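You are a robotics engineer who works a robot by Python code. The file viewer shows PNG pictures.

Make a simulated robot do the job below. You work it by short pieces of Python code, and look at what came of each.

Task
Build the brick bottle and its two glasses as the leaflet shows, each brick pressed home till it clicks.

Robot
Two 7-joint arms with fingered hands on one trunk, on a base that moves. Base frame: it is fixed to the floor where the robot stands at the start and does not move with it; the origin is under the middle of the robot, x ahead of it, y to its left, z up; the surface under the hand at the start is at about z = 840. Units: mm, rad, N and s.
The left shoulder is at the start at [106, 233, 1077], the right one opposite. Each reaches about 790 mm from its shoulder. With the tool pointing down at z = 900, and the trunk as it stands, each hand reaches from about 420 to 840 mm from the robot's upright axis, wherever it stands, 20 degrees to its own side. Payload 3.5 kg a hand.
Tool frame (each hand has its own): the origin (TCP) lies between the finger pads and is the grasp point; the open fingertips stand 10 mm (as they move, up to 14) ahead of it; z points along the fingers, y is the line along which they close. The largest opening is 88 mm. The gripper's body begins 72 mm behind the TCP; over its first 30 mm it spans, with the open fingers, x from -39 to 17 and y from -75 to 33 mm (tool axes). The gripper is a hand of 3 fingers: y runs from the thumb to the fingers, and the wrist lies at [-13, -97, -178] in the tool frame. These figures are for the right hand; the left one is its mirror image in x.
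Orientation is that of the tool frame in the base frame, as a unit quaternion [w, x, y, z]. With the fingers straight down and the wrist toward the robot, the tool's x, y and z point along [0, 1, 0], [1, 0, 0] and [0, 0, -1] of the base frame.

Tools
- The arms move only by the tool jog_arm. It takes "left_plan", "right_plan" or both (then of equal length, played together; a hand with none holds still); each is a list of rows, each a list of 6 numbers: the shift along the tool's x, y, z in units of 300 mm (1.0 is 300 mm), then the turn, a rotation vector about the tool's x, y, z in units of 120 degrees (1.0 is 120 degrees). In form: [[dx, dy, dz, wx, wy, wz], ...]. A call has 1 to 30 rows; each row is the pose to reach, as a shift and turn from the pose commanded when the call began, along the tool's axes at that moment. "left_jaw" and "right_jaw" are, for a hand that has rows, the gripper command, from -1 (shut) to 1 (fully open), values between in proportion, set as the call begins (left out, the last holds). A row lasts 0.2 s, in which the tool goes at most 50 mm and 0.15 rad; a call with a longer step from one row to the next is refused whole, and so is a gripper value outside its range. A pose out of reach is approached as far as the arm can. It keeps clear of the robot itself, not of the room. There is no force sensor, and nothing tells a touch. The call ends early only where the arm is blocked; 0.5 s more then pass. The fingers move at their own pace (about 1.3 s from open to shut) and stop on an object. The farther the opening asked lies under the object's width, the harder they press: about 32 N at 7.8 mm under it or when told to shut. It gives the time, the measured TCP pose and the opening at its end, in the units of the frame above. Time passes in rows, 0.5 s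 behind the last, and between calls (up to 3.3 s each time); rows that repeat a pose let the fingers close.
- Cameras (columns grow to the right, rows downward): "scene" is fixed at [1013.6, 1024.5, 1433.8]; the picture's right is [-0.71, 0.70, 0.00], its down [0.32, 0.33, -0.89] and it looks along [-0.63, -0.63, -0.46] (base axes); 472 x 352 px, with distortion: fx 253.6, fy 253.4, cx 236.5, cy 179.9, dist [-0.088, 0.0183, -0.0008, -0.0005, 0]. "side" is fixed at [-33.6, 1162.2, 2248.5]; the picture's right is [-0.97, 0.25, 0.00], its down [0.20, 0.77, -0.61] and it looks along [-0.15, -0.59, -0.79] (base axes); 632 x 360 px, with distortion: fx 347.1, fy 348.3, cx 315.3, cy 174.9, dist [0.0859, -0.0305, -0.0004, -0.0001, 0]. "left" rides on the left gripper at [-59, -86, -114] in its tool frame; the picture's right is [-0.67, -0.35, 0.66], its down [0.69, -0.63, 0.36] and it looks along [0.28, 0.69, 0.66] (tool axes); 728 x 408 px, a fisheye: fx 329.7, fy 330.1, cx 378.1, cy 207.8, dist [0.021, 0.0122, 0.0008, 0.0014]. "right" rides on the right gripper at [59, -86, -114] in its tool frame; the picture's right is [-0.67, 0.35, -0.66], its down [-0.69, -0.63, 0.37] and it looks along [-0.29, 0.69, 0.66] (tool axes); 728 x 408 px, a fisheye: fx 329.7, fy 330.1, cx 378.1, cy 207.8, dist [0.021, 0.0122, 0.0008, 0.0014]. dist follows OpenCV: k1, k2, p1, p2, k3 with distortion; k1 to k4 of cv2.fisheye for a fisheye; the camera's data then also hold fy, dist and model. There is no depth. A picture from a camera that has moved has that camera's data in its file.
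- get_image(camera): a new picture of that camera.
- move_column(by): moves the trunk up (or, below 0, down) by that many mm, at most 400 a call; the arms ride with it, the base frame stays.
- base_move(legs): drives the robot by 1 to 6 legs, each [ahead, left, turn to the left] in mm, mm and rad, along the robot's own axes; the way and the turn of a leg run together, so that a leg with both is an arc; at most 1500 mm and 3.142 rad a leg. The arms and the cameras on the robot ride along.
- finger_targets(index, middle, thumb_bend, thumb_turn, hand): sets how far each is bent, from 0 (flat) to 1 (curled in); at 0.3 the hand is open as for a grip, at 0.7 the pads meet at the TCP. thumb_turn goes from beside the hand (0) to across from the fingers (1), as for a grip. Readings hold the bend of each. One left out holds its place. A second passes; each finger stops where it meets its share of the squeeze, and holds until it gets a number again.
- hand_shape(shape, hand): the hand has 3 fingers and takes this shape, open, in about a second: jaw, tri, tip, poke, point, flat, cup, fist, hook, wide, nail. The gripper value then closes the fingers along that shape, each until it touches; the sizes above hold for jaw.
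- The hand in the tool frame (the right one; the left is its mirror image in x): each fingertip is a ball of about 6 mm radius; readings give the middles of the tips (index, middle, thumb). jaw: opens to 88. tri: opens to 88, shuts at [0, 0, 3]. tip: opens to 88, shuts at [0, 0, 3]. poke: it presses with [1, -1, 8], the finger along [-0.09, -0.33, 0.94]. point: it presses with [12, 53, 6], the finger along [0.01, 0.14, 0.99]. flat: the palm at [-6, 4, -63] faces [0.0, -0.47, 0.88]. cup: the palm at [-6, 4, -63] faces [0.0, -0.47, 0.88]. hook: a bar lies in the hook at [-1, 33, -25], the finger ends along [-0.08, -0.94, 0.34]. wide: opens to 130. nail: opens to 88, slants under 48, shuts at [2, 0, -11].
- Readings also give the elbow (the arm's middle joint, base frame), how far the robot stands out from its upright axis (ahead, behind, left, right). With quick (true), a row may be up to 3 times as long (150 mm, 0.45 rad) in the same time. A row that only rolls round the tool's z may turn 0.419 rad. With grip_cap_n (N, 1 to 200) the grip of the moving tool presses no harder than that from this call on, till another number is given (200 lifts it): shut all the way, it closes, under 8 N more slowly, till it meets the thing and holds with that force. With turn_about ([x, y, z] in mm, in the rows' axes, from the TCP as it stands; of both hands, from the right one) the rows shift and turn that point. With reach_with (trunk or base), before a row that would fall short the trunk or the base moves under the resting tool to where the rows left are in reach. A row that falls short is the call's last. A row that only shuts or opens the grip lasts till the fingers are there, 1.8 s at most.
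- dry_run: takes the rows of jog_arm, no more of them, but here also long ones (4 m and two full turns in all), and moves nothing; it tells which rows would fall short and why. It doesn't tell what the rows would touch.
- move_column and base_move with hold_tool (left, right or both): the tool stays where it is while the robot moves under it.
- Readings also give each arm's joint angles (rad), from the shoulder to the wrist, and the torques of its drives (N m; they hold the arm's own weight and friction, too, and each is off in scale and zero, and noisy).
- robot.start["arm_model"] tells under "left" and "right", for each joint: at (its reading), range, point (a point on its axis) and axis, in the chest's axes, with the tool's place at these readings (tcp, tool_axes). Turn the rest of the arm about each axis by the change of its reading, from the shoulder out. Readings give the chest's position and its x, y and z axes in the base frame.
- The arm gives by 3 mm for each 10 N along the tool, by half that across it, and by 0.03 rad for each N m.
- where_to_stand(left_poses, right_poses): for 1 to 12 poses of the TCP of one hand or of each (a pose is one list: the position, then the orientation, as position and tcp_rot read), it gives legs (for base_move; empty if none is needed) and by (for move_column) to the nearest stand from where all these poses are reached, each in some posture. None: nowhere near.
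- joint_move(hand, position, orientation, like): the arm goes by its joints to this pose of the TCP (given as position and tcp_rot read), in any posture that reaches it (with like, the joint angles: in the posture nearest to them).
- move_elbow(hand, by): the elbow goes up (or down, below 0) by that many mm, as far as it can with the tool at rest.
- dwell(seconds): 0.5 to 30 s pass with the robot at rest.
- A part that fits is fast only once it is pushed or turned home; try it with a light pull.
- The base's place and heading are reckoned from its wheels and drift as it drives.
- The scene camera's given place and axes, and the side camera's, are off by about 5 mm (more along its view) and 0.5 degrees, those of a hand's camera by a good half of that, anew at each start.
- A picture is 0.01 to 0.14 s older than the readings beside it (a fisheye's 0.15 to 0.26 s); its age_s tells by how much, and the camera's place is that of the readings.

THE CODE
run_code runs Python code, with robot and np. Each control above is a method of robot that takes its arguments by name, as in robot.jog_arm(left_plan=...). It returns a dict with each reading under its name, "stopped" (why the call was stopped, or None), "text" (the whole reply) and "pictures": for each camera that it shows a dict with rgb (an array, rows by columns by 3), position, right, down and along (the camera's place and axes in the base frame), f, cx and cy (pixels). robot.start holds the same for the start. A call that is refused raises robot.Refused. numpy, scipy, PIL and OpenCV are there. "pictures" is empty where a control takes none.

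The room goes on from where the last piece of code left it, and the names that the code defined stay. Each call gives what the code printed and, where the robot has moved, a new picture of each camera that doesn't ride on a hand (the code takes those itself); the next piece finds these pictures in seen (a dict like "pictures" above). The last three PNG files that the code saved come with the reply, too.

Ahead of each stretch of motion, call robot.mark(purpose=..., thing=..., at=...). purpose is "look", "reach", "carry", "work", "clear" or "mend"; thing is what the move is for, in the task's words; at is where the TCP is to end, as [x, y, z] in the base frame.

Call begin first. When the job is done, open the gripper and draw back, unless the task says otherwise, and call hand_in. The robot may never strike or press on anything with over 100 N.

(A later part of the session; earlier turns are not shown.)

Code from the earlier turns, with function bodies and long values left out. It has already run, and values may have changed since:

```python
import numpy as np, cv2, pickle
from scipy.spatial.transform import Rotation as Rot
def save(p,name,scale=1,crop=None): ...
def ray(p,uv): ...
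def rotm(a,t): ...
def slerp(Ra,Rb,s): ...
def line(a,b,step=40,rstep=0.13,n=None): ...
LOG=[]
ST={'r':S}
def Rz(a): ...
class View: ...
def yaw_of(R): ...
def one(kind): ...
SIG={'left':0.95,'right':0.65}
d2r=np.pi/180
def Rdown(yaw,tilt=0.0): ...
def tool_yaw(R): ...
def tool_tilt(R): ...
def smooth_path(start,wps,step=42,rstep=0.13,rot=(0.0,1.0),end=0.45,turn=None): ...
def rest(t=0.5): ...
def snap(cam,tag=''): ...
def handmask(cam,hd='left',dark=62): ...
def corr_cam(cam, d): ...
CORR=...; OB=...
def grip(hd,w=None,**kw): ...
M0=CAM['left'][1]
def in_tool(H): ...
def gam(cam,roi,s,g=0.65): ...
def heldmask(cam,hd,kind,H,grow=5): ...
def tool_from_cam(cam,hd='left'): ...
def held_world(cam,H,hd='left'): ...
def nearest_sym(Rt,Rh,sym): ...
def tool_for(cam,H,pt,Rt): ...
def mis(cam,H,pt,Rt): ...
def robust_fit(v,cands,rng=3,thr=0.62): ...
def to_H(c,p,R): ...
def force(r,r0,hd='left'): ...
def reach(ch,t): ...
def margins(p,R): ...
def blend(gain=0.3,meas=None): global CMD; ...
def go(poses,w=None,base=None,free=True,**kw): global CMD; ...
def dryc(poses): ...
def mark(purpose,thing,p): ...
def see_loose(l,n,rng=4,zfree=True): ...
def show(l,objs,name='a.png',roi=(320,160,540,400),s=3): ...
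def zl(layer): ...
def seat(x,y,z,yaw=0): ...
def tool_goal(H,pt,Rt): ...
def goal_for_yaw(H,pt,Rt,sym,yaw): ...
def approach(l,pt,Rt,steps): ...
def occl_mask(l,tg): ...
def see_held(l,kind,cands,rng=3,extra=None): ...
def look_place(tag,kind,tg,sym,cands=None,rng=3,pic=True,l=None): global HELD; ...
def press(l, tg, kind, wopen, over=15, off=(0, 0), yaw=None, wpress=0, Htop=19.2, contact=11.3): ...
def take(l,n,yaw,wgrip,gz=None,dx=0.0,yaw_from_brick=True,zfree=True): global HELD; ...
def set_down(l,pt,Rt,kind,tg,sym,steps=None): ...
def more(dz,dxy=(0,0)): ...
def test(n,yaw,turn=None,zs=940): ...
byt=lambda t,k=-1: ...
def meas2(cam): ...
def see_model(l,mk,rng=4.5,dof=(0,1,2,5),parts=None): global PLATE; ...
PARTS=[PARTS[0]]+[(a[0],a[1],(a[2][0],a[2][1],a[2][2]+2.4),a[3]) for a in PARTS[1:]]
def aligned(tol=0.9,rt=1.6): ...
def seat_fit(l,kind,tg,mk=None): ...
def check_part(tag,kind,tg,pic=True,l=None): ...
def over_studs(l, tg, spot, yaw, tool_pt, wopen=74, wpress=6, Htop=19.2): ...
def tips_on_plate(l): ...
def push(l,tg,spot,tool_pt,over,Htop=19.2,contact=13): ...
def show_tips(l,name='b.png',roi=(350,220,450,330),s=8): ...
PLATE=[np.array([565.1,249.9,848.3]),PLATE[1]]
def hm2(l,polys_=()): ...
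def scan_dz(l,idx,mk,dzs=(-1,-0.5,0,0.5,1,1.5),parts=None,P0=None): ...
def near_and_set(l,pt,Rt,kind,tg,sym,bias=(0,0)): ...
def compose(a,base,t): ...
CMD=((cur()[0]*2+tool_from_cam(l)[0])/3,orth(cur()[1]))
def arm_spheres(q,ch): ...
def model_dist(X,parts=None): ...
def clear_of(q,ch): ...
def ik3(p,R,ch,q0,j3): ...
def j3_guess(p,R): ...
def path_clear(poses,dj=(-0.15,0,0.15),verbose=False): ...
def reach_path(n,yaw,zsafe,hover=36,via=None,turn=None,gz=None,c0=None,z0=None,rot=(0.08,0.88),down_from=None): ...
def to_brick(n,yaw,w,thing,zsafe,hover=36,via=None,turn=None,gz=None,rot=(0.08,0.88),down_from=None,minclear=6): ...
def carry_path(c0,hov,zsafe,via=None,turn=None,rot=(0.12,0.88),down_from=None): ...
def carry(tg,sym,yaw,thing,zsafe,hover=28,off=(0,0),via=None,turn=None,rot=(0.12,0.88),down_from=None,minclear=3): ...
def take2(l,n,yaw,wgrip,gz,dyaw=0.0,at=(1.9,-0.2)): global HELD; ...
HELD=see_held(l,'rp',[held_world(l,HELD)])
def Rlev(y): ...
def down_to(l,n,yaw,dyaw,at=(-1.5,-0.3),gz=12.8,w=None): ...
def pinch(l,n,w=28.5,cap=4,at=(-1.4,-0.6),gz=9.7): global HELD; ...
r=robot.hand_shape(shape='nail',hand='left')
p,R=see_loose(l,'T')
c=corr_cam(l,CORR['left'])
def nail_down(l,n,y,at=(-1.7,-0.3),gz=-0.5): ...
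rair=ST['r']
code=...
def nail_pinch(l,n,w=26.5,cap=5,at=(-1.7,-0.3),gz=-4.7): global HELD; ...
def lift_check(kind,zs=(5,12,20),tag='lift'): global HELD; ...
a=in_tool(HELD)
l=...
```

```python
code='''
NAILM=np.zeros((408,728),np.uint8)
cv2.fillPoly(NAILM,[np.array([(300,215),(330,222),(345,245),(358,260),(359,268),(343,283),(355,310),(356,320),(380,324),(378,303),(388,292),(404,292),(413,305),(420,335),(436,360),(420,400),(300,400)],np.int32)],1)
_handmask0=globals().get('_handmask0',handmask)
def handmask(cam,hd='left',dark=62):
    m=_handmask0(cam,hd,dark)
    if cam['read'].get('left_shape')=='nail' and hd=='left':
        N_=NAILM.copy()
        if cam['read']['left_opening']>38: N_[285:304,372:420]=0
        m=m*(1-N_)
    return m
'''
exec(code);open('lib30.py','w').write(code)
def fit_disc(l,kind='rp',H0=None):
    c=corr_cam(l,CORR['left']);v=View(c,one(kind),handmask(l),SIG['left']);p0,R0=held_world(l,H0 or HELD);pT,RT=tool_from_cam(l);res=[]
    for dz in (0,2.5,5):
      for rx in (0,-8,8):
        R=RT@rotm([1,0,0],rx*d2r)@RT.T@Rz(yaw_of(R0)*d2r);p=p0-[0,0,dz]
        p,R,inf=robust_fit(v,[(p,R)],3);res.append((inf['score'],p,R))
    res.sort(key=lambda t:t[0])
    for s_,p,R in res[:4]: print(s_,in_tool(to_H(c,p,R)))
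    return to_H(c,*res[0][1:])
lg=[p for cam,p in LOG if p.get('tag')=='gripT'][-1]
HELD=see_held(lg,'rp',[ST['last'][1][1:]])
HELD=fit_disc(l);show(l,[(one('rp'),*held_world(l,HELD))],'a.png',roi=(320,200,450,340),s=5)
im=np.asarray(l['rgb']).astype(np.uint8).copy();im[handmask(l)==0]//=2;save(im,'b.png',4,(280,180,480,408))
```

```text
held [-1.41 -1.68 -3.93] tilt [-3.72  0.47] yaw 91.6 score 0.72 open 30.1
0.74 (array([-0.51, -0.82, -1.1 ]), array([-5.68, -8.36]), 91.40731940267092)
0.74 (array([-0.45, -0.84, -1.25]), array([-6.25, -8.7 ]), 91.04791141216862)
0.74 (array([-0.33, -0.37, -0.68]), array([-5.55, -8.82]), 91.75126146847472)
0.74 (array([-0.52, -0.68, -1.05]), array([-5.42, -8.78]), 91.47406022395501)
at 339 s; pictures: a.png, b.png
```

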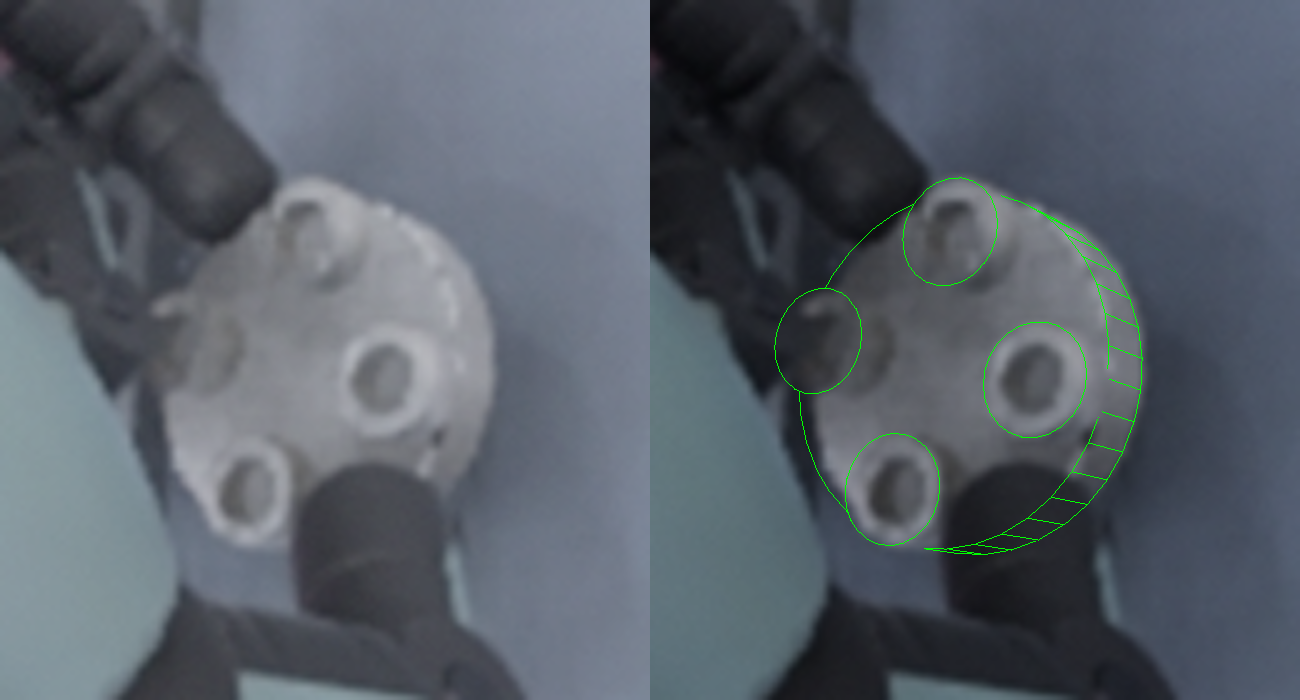

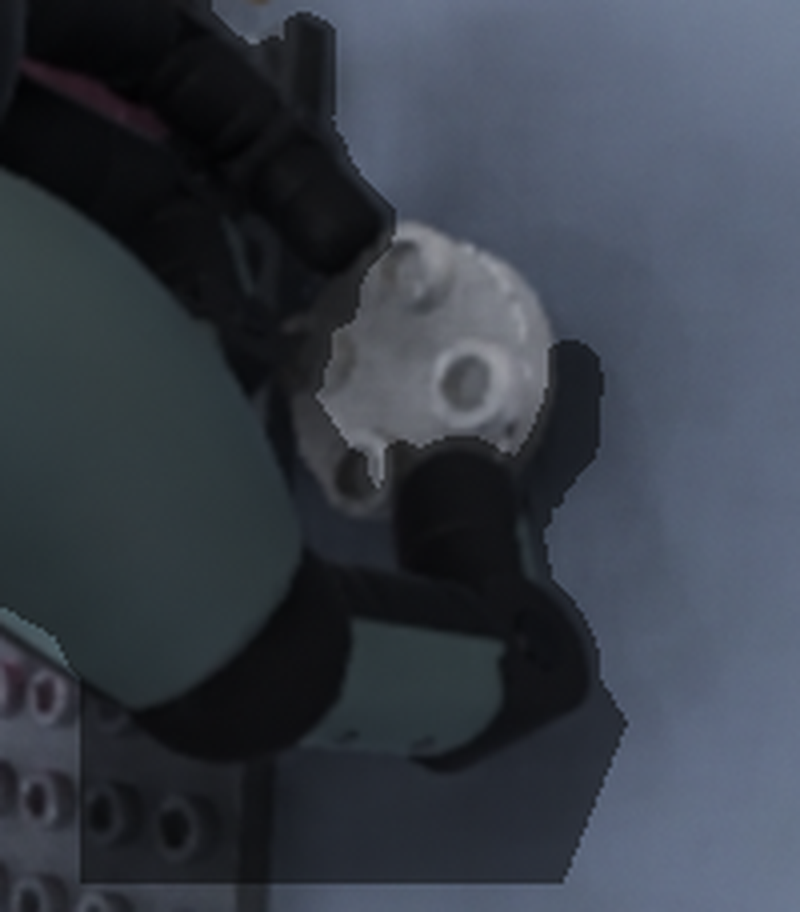

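```python
code='''
def handmask(cam,hd='left',dark=62):
    if not(cam['read'].get('left_shape')=='nail' and hd=='left'): return _handmask0(cam,hd,dark)
    m=np.zeros((408,728),np.uint8)
    cv2.fillPoly(m,[np.array([(0,185),(65,197),(120,235),(170,190),(220,159),(270,146),(290,156),(325,175),(352,203),(345,235),(346,250),(358,260),(359,268),(344,282),(352,300),(356,322),(380,326),(412,330),(434,355),(430,372),(392,385),(355,368),(330,374),(300,358),(245,308),(220,350),(185,408),(0,408)],np.int32)],1)
    I=cv2.GaussianBlur(np.asarray(cam['rgb']).astype(np.float32),(0,0),0.8);Z=np.zeros_like(m)
    cv2.fillPoly(Z,[np.array([(330,190),(355,195),(385,235),(380,250),(362,256),(335,240)],np.int32)],1);cv2.fillPoly(Z,[np.array([(372,284),(412,284),(425,335),(378,335)],np.int32)],1)
    dk=((I.max(-1)<62)&(I.max(-1)-I.min(-1)<16)&(Z>0)).astype(np.uint8);dk=cv2.morphologyEx(dk,cv2.MORPH_OPEN,np.ones((5,5),np.uint8))
    m=cv2.morphologyEx(m|dk,cv2.MORPH_CLOSE,np.ones((3,3),np.uint8))
    return 1-cv2.dilate(m,cv2.getStructuringElement(cv2.MORPH_ELLIPSE,(5,5)))
'''
exec(code);open('lib30.py','w').write(code)
HELD=fit_disc(l,H0=HELD);l0=l
rest(1.0);l=snap('left','lift2');HELD=see_held(l,'rp',[held_world(l,HELD)]);show(l,[(one('rp'),*held_world(l,HELD))],'a.png',roi=(320,200,450,340),s=5)
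im=gam(l,(280,180,480,408),4,0.65).copy();mk=cv2.resize(handmask(l)[180:408,280:480],None,fx=4,fy=4,interpolation=cv2.INTER_NEAREST);im[mk==0,1]//=2;save(im,'b.png')
```

```text
0.68 (array([-0.61, -0.3 , -0.16]), array([-3.24, -8.54]), 91.68354180240132)
0.68 (array([-0.63, -0.45, -0.24]), array([-3.44, -8.13]), 91.61017127442389)
0.68 (array([-0.51, -0.3 , -0.01]), array([-3.34, -8.02]), 91.69158195869308)
0.68 (array([-0.56, -0.26, -0.07]), array([-3.2 , -8.38]), 91.83546228316109)
held [-0.68  0.31  0.67] tilt [-1.69 -8.75] yaw 91.6 score 0.7 open 26.6
at 340 s; pictures: scene, side, a.png, b.png
```

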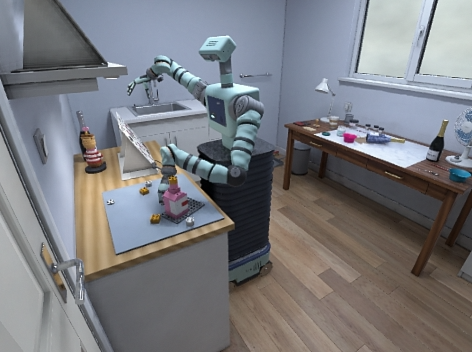

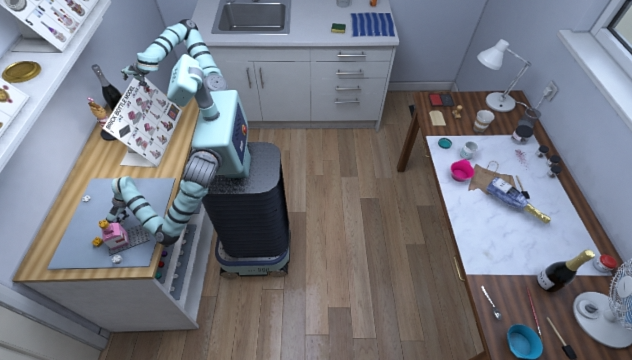

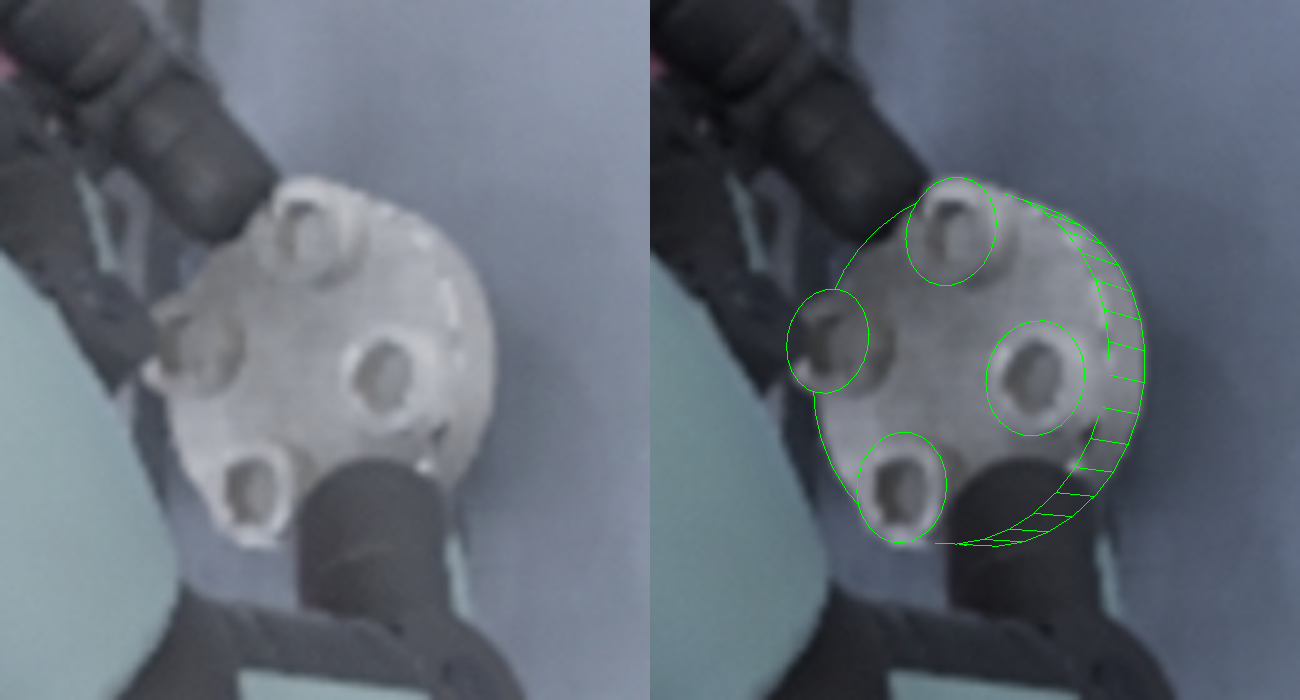

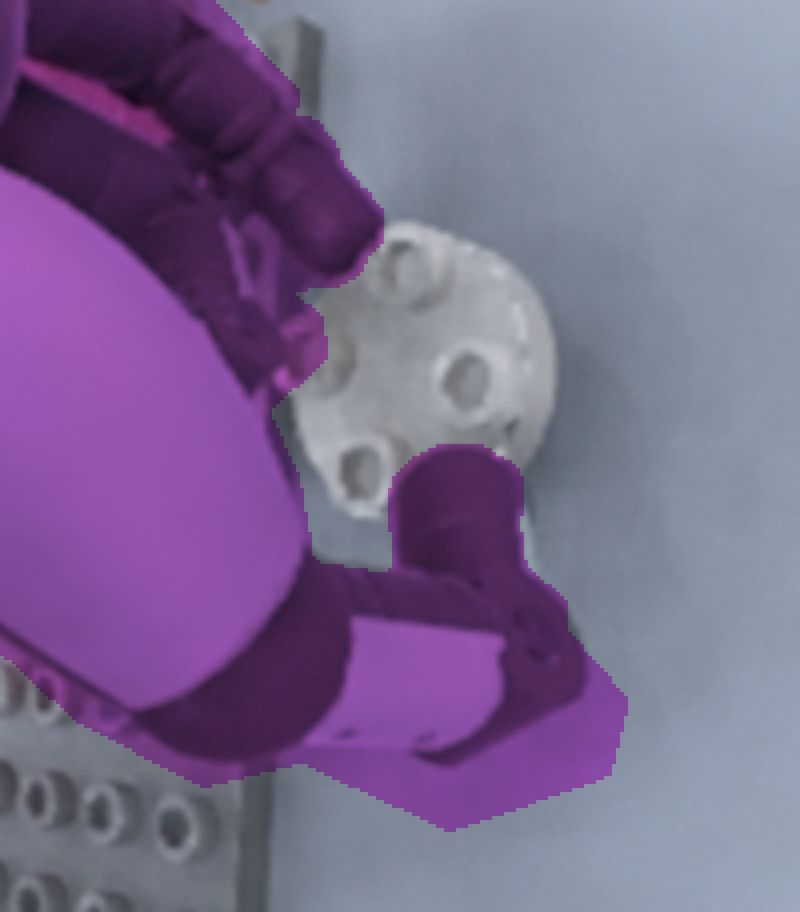

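```python
c=corr_cam(l,CORR['left']);pT,RT=tool_from_cam(l)
def on_toolx(uv,x):
    o=RT.T@(c['position']-pT);d=RT.T@ray(c,np.array(uv,float));return o+d*(x-o[0])/d[0]
for nm,uv,x in (('thumb hub',(280+537/4,180+635/4),-8),('thumb knuckle bottom',(280+585/4,180+680/4),-5),('thumb knuckle back',(280+445/4,180+762/4),-2),('thumb ball',(280+458/4,180+505/4),-1.7),('thumb nail tip',(280+528/4,180+515/4),-4),('index ball',(280+330/4,180+225/4),-1.7),('index hub',(280+245/4,180+75/4),-8)):
    print(nm,on_toolx(uv,x))
save(gam(l,(300,170,450,400),6,0.45),'a.png')
```

```text
thumb hub [ -8.   -40.44 -16.66]
thumb knuckle bottom [ -5.   -42.85  -7.02]
thumb knuckle back [ -2.   -49.54 -28.07]
thumb ball [ -1.7  -20.27  -8.26]
thumb nail tip [ -4.   -21.83  -0.1 ]
index ball [-1.7  20.96 -7.42]
index hub [ -8.    34.2  -21.81]
at 340 s; pictures: a.png
```

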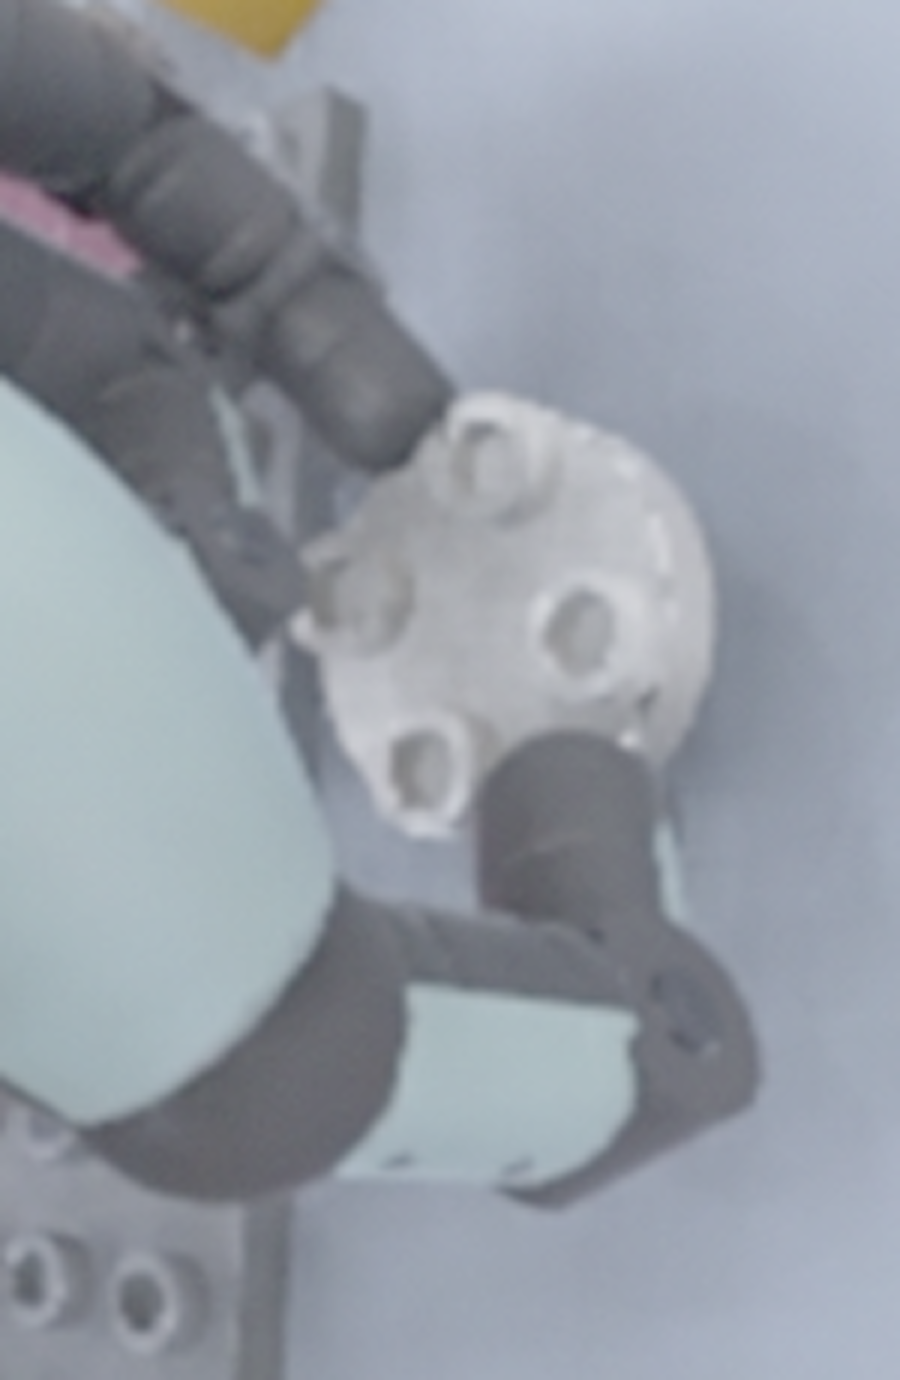

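```python
code='''
def no_roll(H):
    # the held pose with its lean across the pinch left out, so that the hand does not lean toward the bottle
    d=CORR['left'];Mc=M0@Rot.from_rotvec(d[3:]).as_matrix();R=Mc@H[1];u=R[:,2].copy();u2=np.array([0,u[1],u[2]]);u2/=np.linalg.norm(u2)
    ax=np.cross(u,u2);Q=rotm(ax,np.arcsin(np.linalg.norm(ax))) if np.linalg.norm(ax)>1e-6 else np.eye(3)
    return (H[0],Mc.T@Q@R)
def plate_pt(x,y,z): return PLATE[0]+PLATE[1]@np.array([x,y,z],float)
'''
exec(code);open('lib31.py','w').write(code)
print(in_tool(HELD),in_tool(no_roll(HELD)))
TG=(48,32,zl(0),0);pt,Rt=seat(*TG);hov=goal_for_yaw(no_roll(HELD),pt+PLATE[1]@np.array([1.5,0,13]),Rt,4,-77)
path=smooth_path(CMD,[plate_pt(-10,100,26),plate_pt(40,105,28),plate_pt(68,62,28),hov],step=25,rstep=0.125,rot=(0.05,0.92))
print(len(path),dryc(path),hov[0],tool_yaw(hov[1]),tool_tilt(hov[1]),path_clear(path,dj=(-0.3,0,0.2),verbose=True))
```

```text
(array([-0.68,  0.31,  0.67]), array([-1.69, -8.75]), 91.62887809692505) (array([-0.68,  0.31,  0.67]), array([-0.  , -8.76]), 91.62979877394552)
0 [600. 169. 868.] 40 (16.404278301314, 'body') 0.0
1 [597. 163. 871.] 33 (21.30330960928621, 'body') 0.0
2 [591. 159. 873.] 26 (24.73227848814347, 'body') 0.0
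3 [585. 156. 874.] 20 (27.294293410992886, 'body') 0.0
4 [578. 153. 875.] 13 (29.615015862540233, 'body') 0.0
5 [571. 151. 875.] 6 (32.00777584149168, 'body') 0.0
6 [564. 150. 875.] -1 (34.09038739159874, 'body') 0.0
7 [557. 150. 876.] -8 (35.68215432535611, 'body') 0.0
8 [550. 152. 876.] -14 (36.54252327930497, 'body') 0.0
9 [543. 155. 876.] -21 (36.65529315102681, 'body') 0.0
10 [537. 159. 876.] -28 (36.30626752503534, 'body') 0.0
11 [532. 164. 876.] -35 (35.25927881766397, 'body') 0.0
12 [527. 169. 876.] -42 (33.493778519130366, 'body') 0.0
13 [523. 175. 875.] -48 (31.397756832958656, 'body') 0.0
14 [520. 182. 875.] -55 (28.7228011077163, 'body') 0.0
15 [520. 189. 874.] -62 (24.49128806193381, 'body') 0.0
16 [521. 196. 872.] -69 (19.455802240500937, 'body') 0.0
17 [523. 204. 871.] -75 (11.020619641485219, 'wrist') 0.0
18 [527. 214. 868.] -75 (5.464768347446352, 'wrist') 0.0
19 every row is in reach [526.7  213.57 868.34] -75.47883048801347 [-2.2   8.48] (5.4, 'wrist', 18, -0.3)
at 340 s; pictures: scene, side
```

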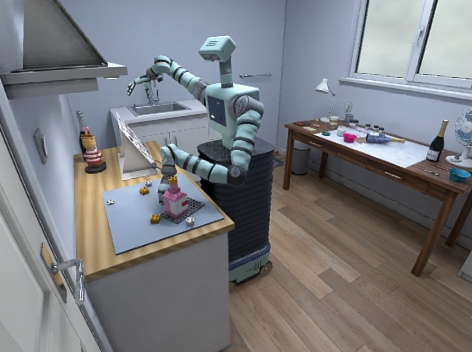

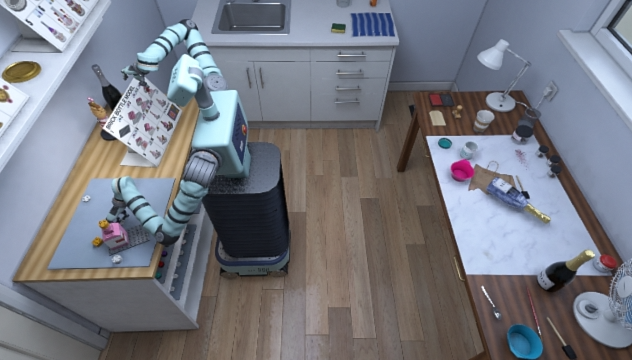

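```python
mark('carry','white round plate',hov[0]-[0,0,11]);go(path);rest()
l,pt,Rt=look_place('hov','rp',TG,4);save(l,'b.png',2)
```

```text
t344.8 stop=None pos[526.2 213.9 867.6] err[-0.5   0.33 -0.74] yaw-75.50 tilt[-2.44  8.33] open26.6 J[ 0.47  1.27 -0.64  2.01  1.73 -1.16 -0.1 ] el[338.2, 503.1, 1108.1]
model [567.85 255.65 846.2 ] -168.68 tilt [0. 0.] moved [ 0.66  0.19 -1.78] score 0.58
held [-1.35 -0.06  1.82] tilt [-0.67 -0.42] yaw 89.4 score 0.78 open 26.0
MIS (plate axes) [ 3.43  2.07 12.92] rot [-8.29  0.13  3.67]
at 345 s; pictures: scene, side, a.png, b.png
```

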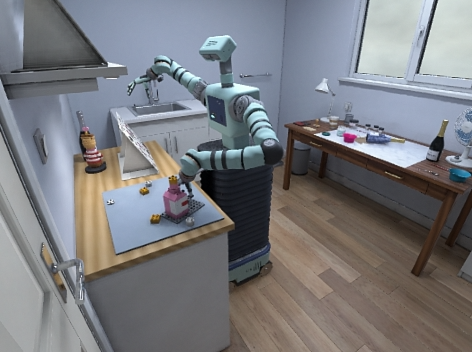

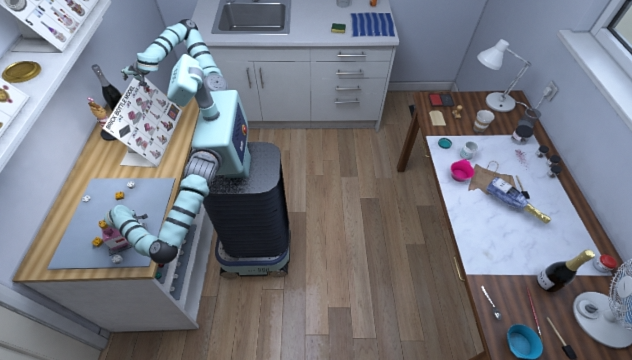

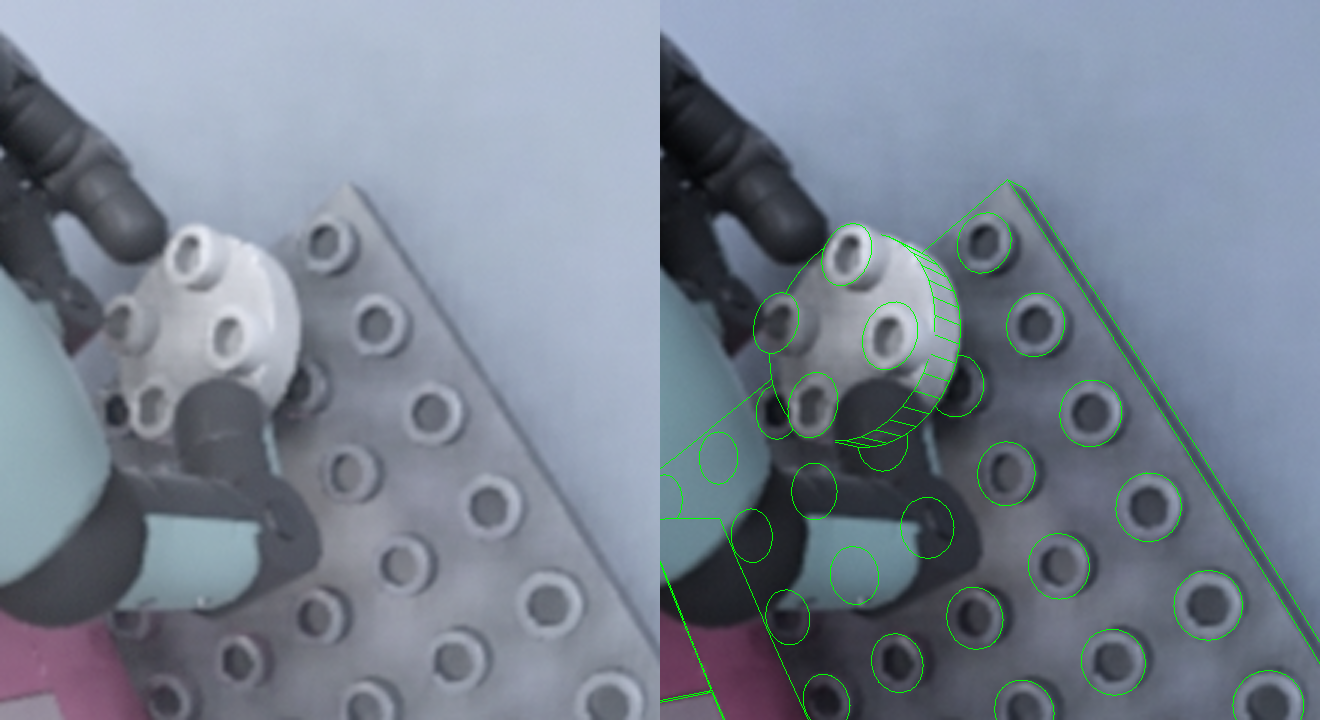

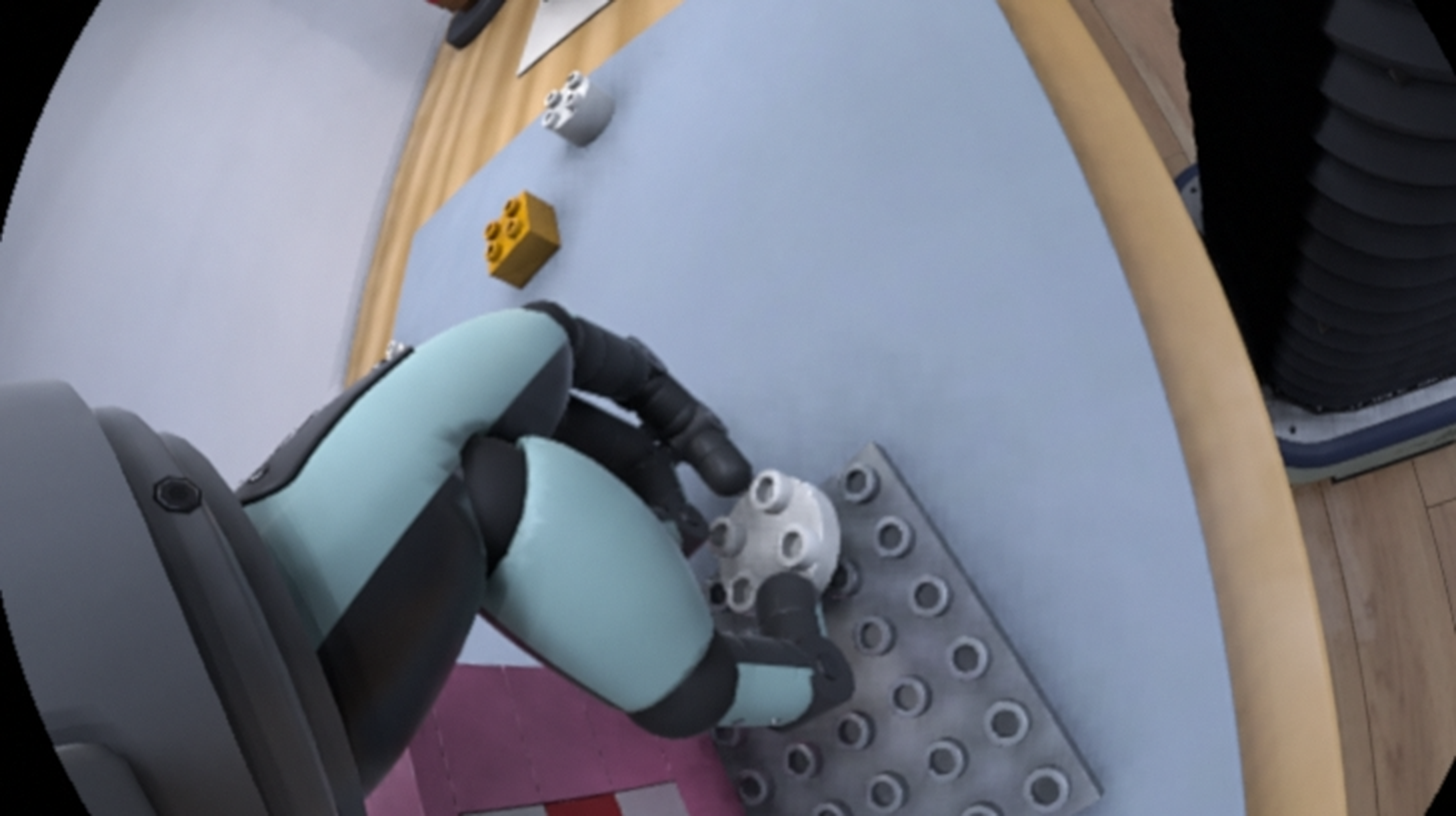

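```python
HELD=fit_disc(l,H0=HELD);show(l,[(one('rp'),*held_world(l,HELD))],'a.png',roi=(330,210,440,330),s=6)
m=mis(l,HELD,pt,Rt);print(PLATE[1].T@Rt@m[0],PLATE[1].T@Rt@m[1],l['read']['left_fingertips'])
```

```text
0.73 (array([-1.63, -0.22,  2.18]), array([1.65, 1.38]), 90.21963446758595)
0.74 (array([-1.4 ,  0.14,  2.65]), array([1.74, 1.37]), 90.2702751215718)
0.74 (array([-1.42,  0.17,  2.64]), array([1.78, 1.08]), 90.40408363682162)
0.81 (array([-1.47, -0.07,  1.5 ]), array([-0.49, -1.33]), 89.29330215655324)
[ 3.73  1.87 12.59] [-10.03  -2.3    3.04] [[-1.7, 20.2, -9.7], [7.9, -2.8, -40.3], [-2.1, -19.2, -11.2]]
at 345 s; pictures: a.png
```

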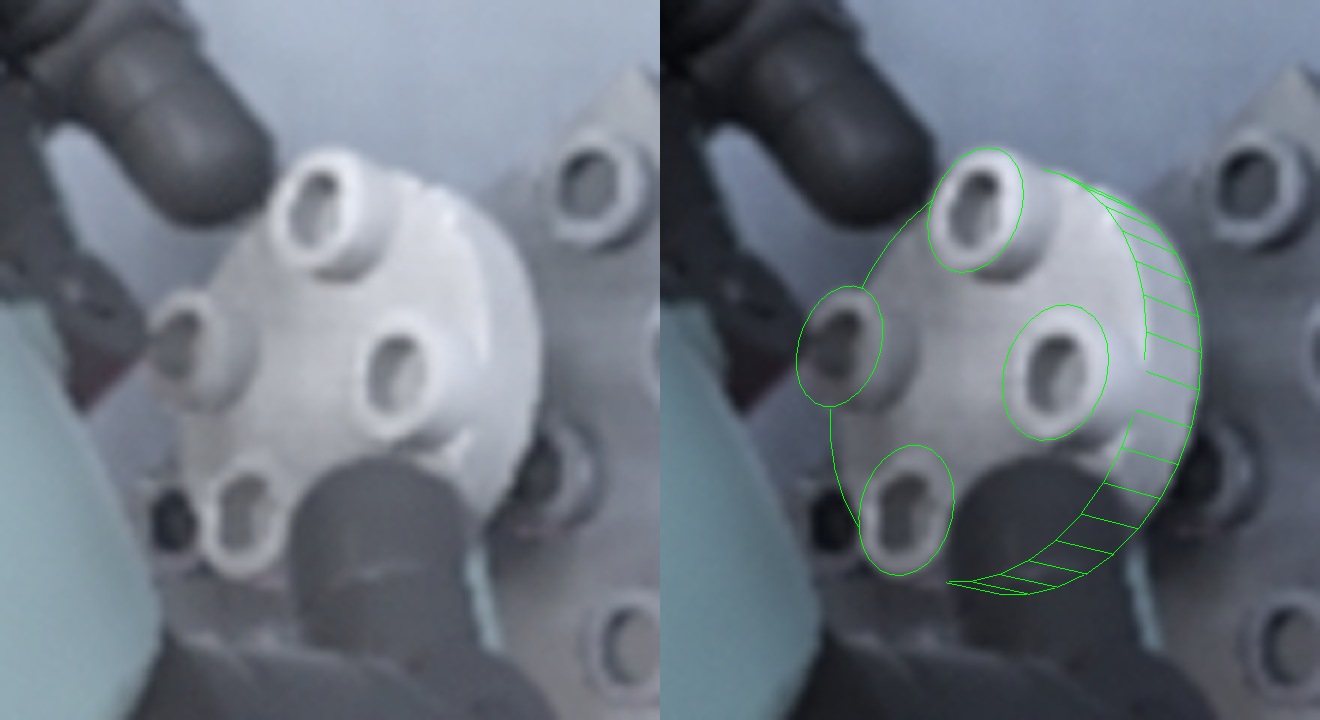

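```python
code='''
def to_disc(l,pt,Rt,steps):
    base=tool_from_cam(l);H=no_roll(HELD);goals=[tool_for(l,H,pt+PLATE[1]@np.array(s,float),Rt) for s in steps]
    path=[];a=base
    for g in goals: path+=line(a,g,step=20,rstep=0.09);a=g
    return path,base
def look_disc(tag,tg):
    global HELD
    l=snap('left',tag);see_model(l,heldmask(l,'left','rp',HELD,7))
    HELD=fit_disc(l,H0=HELD) if False else see_held(l,'rp',[held_world(l,HELD)],1.5)
    pt,Rt=seat(*tg);Rt=nearest_sym(Rt,held_world(l,HELD)[1],4);m=mis(l,HELD,pt,Rt);ST['mis']=(PLATE[1].T@Rt@m[0],PLATE[1].T@Rt@m[1])
    print('MIS',*ST['mis']);show(l,[(PARTS,*PLATE),(one('rp'),*held_world(l,HELD))],'a.png',roi=(330,200,460,340),s=5);return l,pt,Rt
'''
exec(code);open('lib32.py','w').write(code)
path,base=to_disc(l,pt,Rt,[(0.8,0.4,9.5),(0.4,0.2,7.0)]);go(path,base=base);rest()
l,pt,Rt=look_disc('near',TG)
```

```text
t346.6 stop=None pos[529.2 216.3 862.2] err[0.86 1.57 0.17] yaw-77.95 tilt[ 0.82 -1.18] open27.1 J[ 0.31  1.26 -0.52  1.96  1.85 -0.99 -0.43] el[315.8, 515.3, 1094.8]
model [569.09 256.16 847.8 ] -168.62 tilt [0. 0.] moved [1.24 0.51 1.6 ] score 0.56
held [-1.58 -1.58  2.45] tilt [2.07 2.36] yaw 89.8 score 0.67 open 27.0
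MIS [ 0.08 -1.97  6.62] [-0.95 -1.58  0.85]
at 347 s; pictures: scene, side, a.png
```

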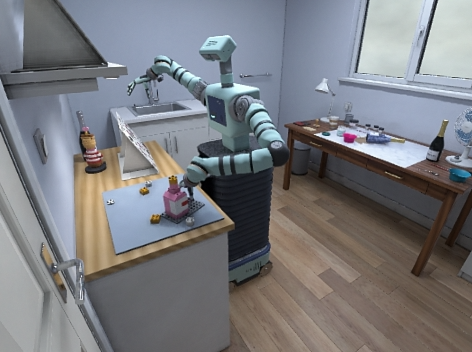

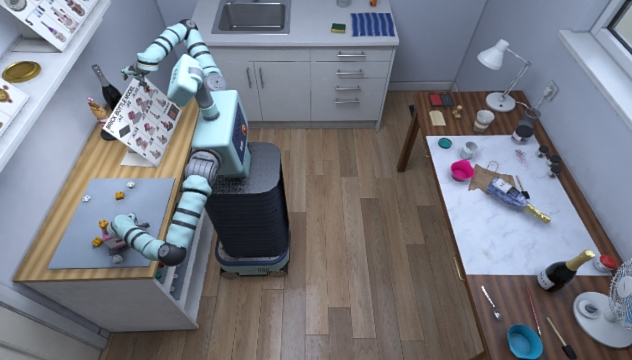

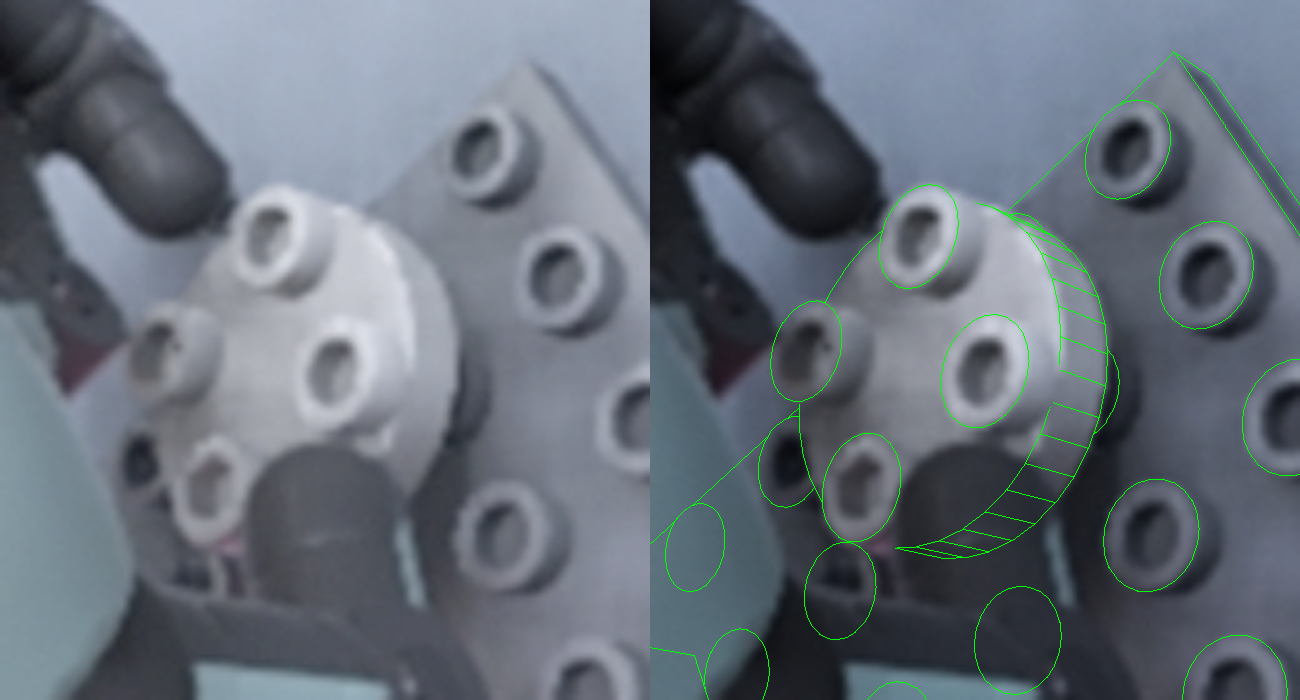

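```python
path,base=to_disc(l,pt,Rt,[(0,-0.2,6.3),(0,0,5.2),(0,0,3.8),(0,0,2.5)]);r0=ST['r'];go(path,base=base,free=False);r=rest();print('F',force(r,r0))
l,pt,Rt=look_disc('set',TG)
```

```text
t348.3 stop=None pos[528.4 214.3 858.9] err[-1.79  0.13 -0.56] yaw-79.20 tilt[ 0.33 -2.27] open26.6 J[ 0.32  1.25 -0.52  1.94  1.88 -1.   -0.47] el[314.3, 512.1, 1088.4]
F [-0.2  -0.17 -0.31]
model [568.85 256.29 847.47] -168.67 tilt [0. 0.] moved [-0.24  0.13 -0.33] score 0.58
held [-1.59 -0.98  2.31] tilt [1.89 3.05] yaw 89.6 score 0.76 open 26.6
MIS [0.48 1.44 4.12] [-0.59 -1.98 -0.16]
at 349 s; pictures: scene, side, a.png
```

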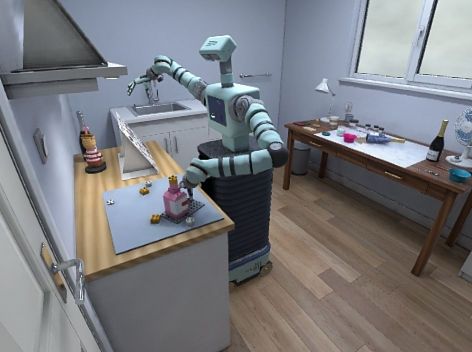

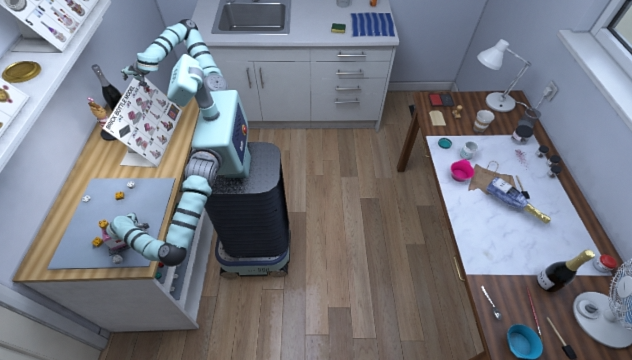

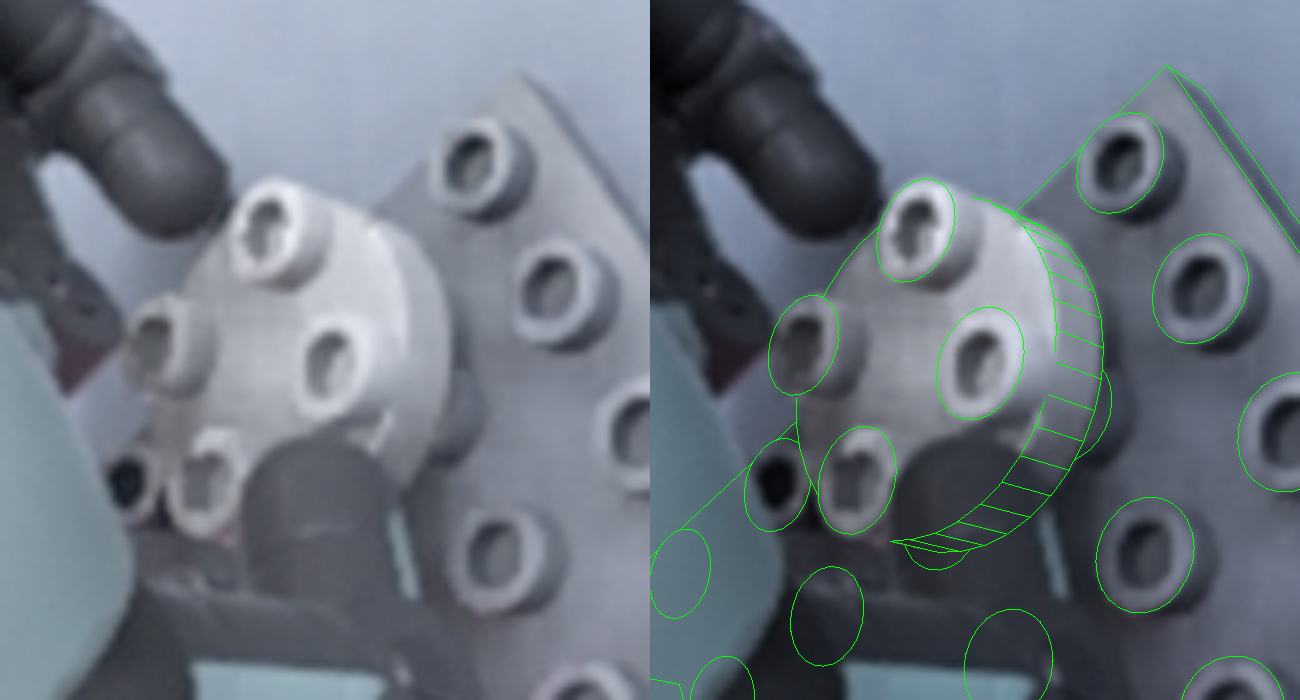

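```python
d=PLATE[1]@np.array([-0.4,-1.3,0]);r0=ST['r']
go([(CMD[0]+d*0.6+[0,0,0.8],CMD[1]),(CMD[0]+d+[0,0,0.5],CMD[1]),(CMD[0]+d+[0,0,-0.6],CMD[1])],free=False);r=rest();print('F',force(r,r0))
l,pt,Rt=look_disc('set2',TG)
```

```text
t349.8 stop=None pos[529.2 215.8 858.6] err[-0.73  0.07  0.82] yaw-79.20 tilt[ 0.33 -2.27] open26.6 J[ 0.31  1.25 -0.52  1.93  1.89 -1.   -0.48] el[312.6, 509.6, 1090.5]
F [0.01 0.36 0.73]
model [569.25 257.76 847.18] -168.86 tilt [0. 0.] moved [ 0.39  1.47 -0.29] score 0.56
held [-0.92 -1.58  1.62] tilt [0.73 0.2 ] yaw 89.4 score 0.74 open 26.6
MIS [-0.11 -0.23  3.62] [ 2.07 -0.76  0.44]
at 350 s; pictures: scene, side, a.png
```

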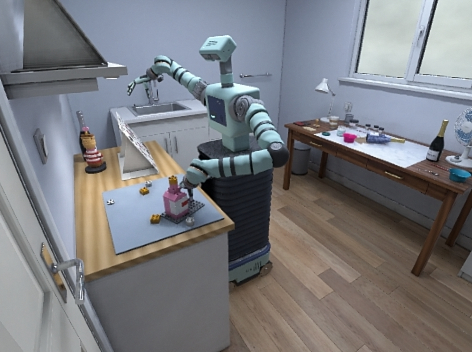

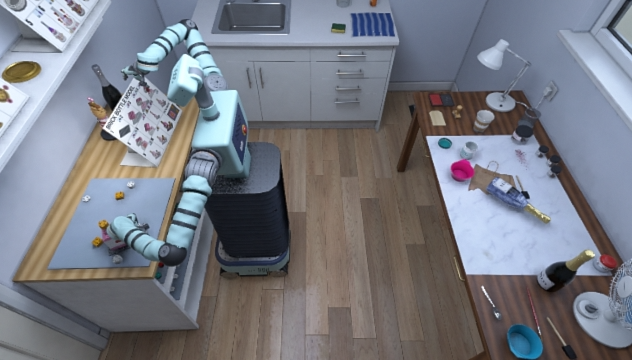

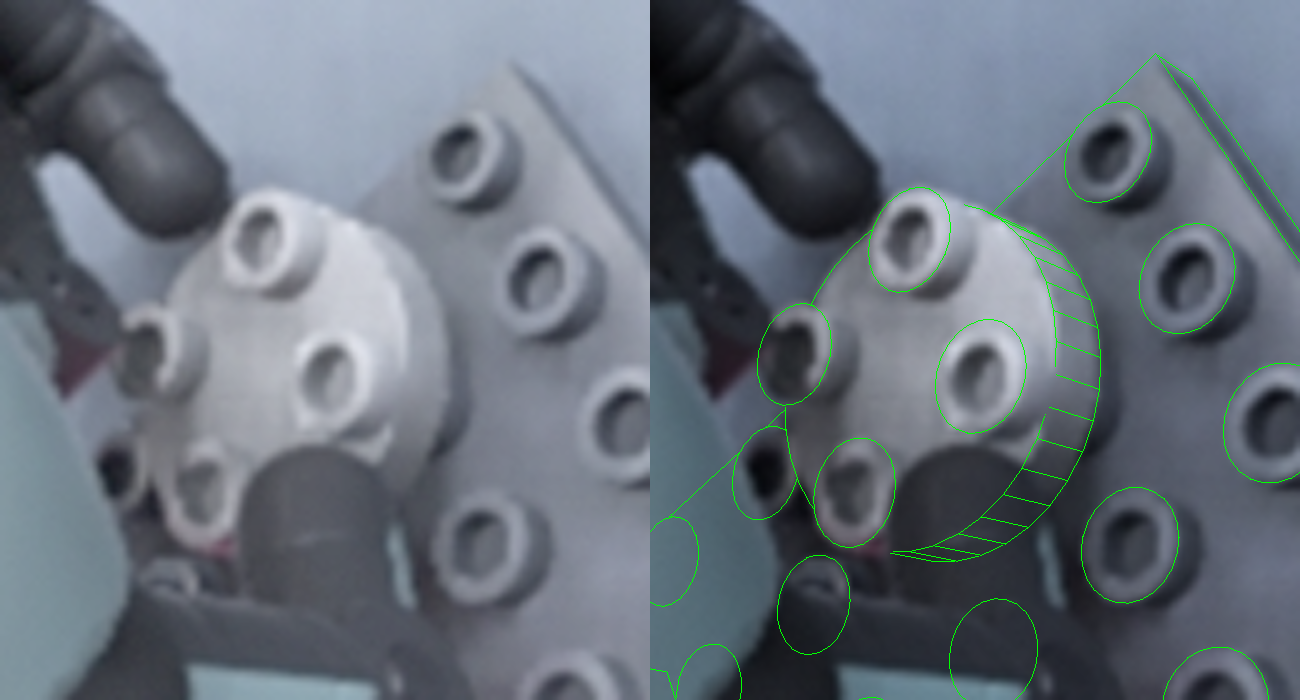

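```python
code='''
def nail_over(l,tg):
    pt,Rt=seat(*tg);base=tool_from_cam(l);Rv=Rdown(tool_yaw(base[1])*d2r)
    grip('left',w=38,grip_cap_n=200)
    up=(pt+[0,0,3+10.4+5]-Rv@np.array([-2.0,-0.3,-2.0]),Rv)
    go([(base[0]+[0,0,5],base[1]),(0.5*(base[0]+up[0])+[0,0,4],slerp(base[1],Rv,0.5)),up],base=base,free=False)
    grip('left',w=0);ST['r0']=rest()
    l=snap('left','overdisc');c=corr_cam(l,CORR['left'])
    see_model(l,heldmask(l,'left','rp',to_H(c,pt+[0,0,3],Rt),8));show(l,[(PARTS,*PLATE),(one('rp'),seat(*tg)[0]+[0,0,3],seat(*tg)[1])],'a.png',roi=(330,200,460,340),s=5)
    print(tips_on_plate(l));return l
'''
exec(code);open('lib33.py','w').write(code)
mark('work','white round plate',seat(*TG)[0]+[0,0,6])
l=nail_over(l,TG)
```

```text
t 351.2 open 40.2 tips [[-0.9, 24.3, -10.9], [7.9, -2.8, -40.3], [-0.6, -28.6, -10.8]] bend [0.61, 0.93, 0.38, 1.0] pos [529.2, 215.8, 858.5] None
t352.4 stop=None pos[531.3 216.  869.4] err[ 0.95 -1.17 -0.83] yaw-79.22 tilt[-0.12  0.1 ] open38.5 J[ 0.36  1.27 -0.54  1.96  1.87 -1.04 -0.4 ] el[324.0, 510.8, 1100.2]
t 354.4 open 0.0 tips [[-2.6, 3.9, -10.6], [7.9, -2.8, -40.3], [-2.3, -5.8, -10.4]] bend [0.76, 0.93, 0.56, 1.0] pos [531.1, 216.0, 869.2] None
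model [568.05 260.35 847.22] -170.7 tilt [0. 0.] moved [-1.2   2.59  0.04] score 0.55
[[46.77 39.5  32.88]
 [35.56 34.71 66.07]
 [44.37 32.53 34.29]]
at 355 s; pictures: scene, side, a.png
```

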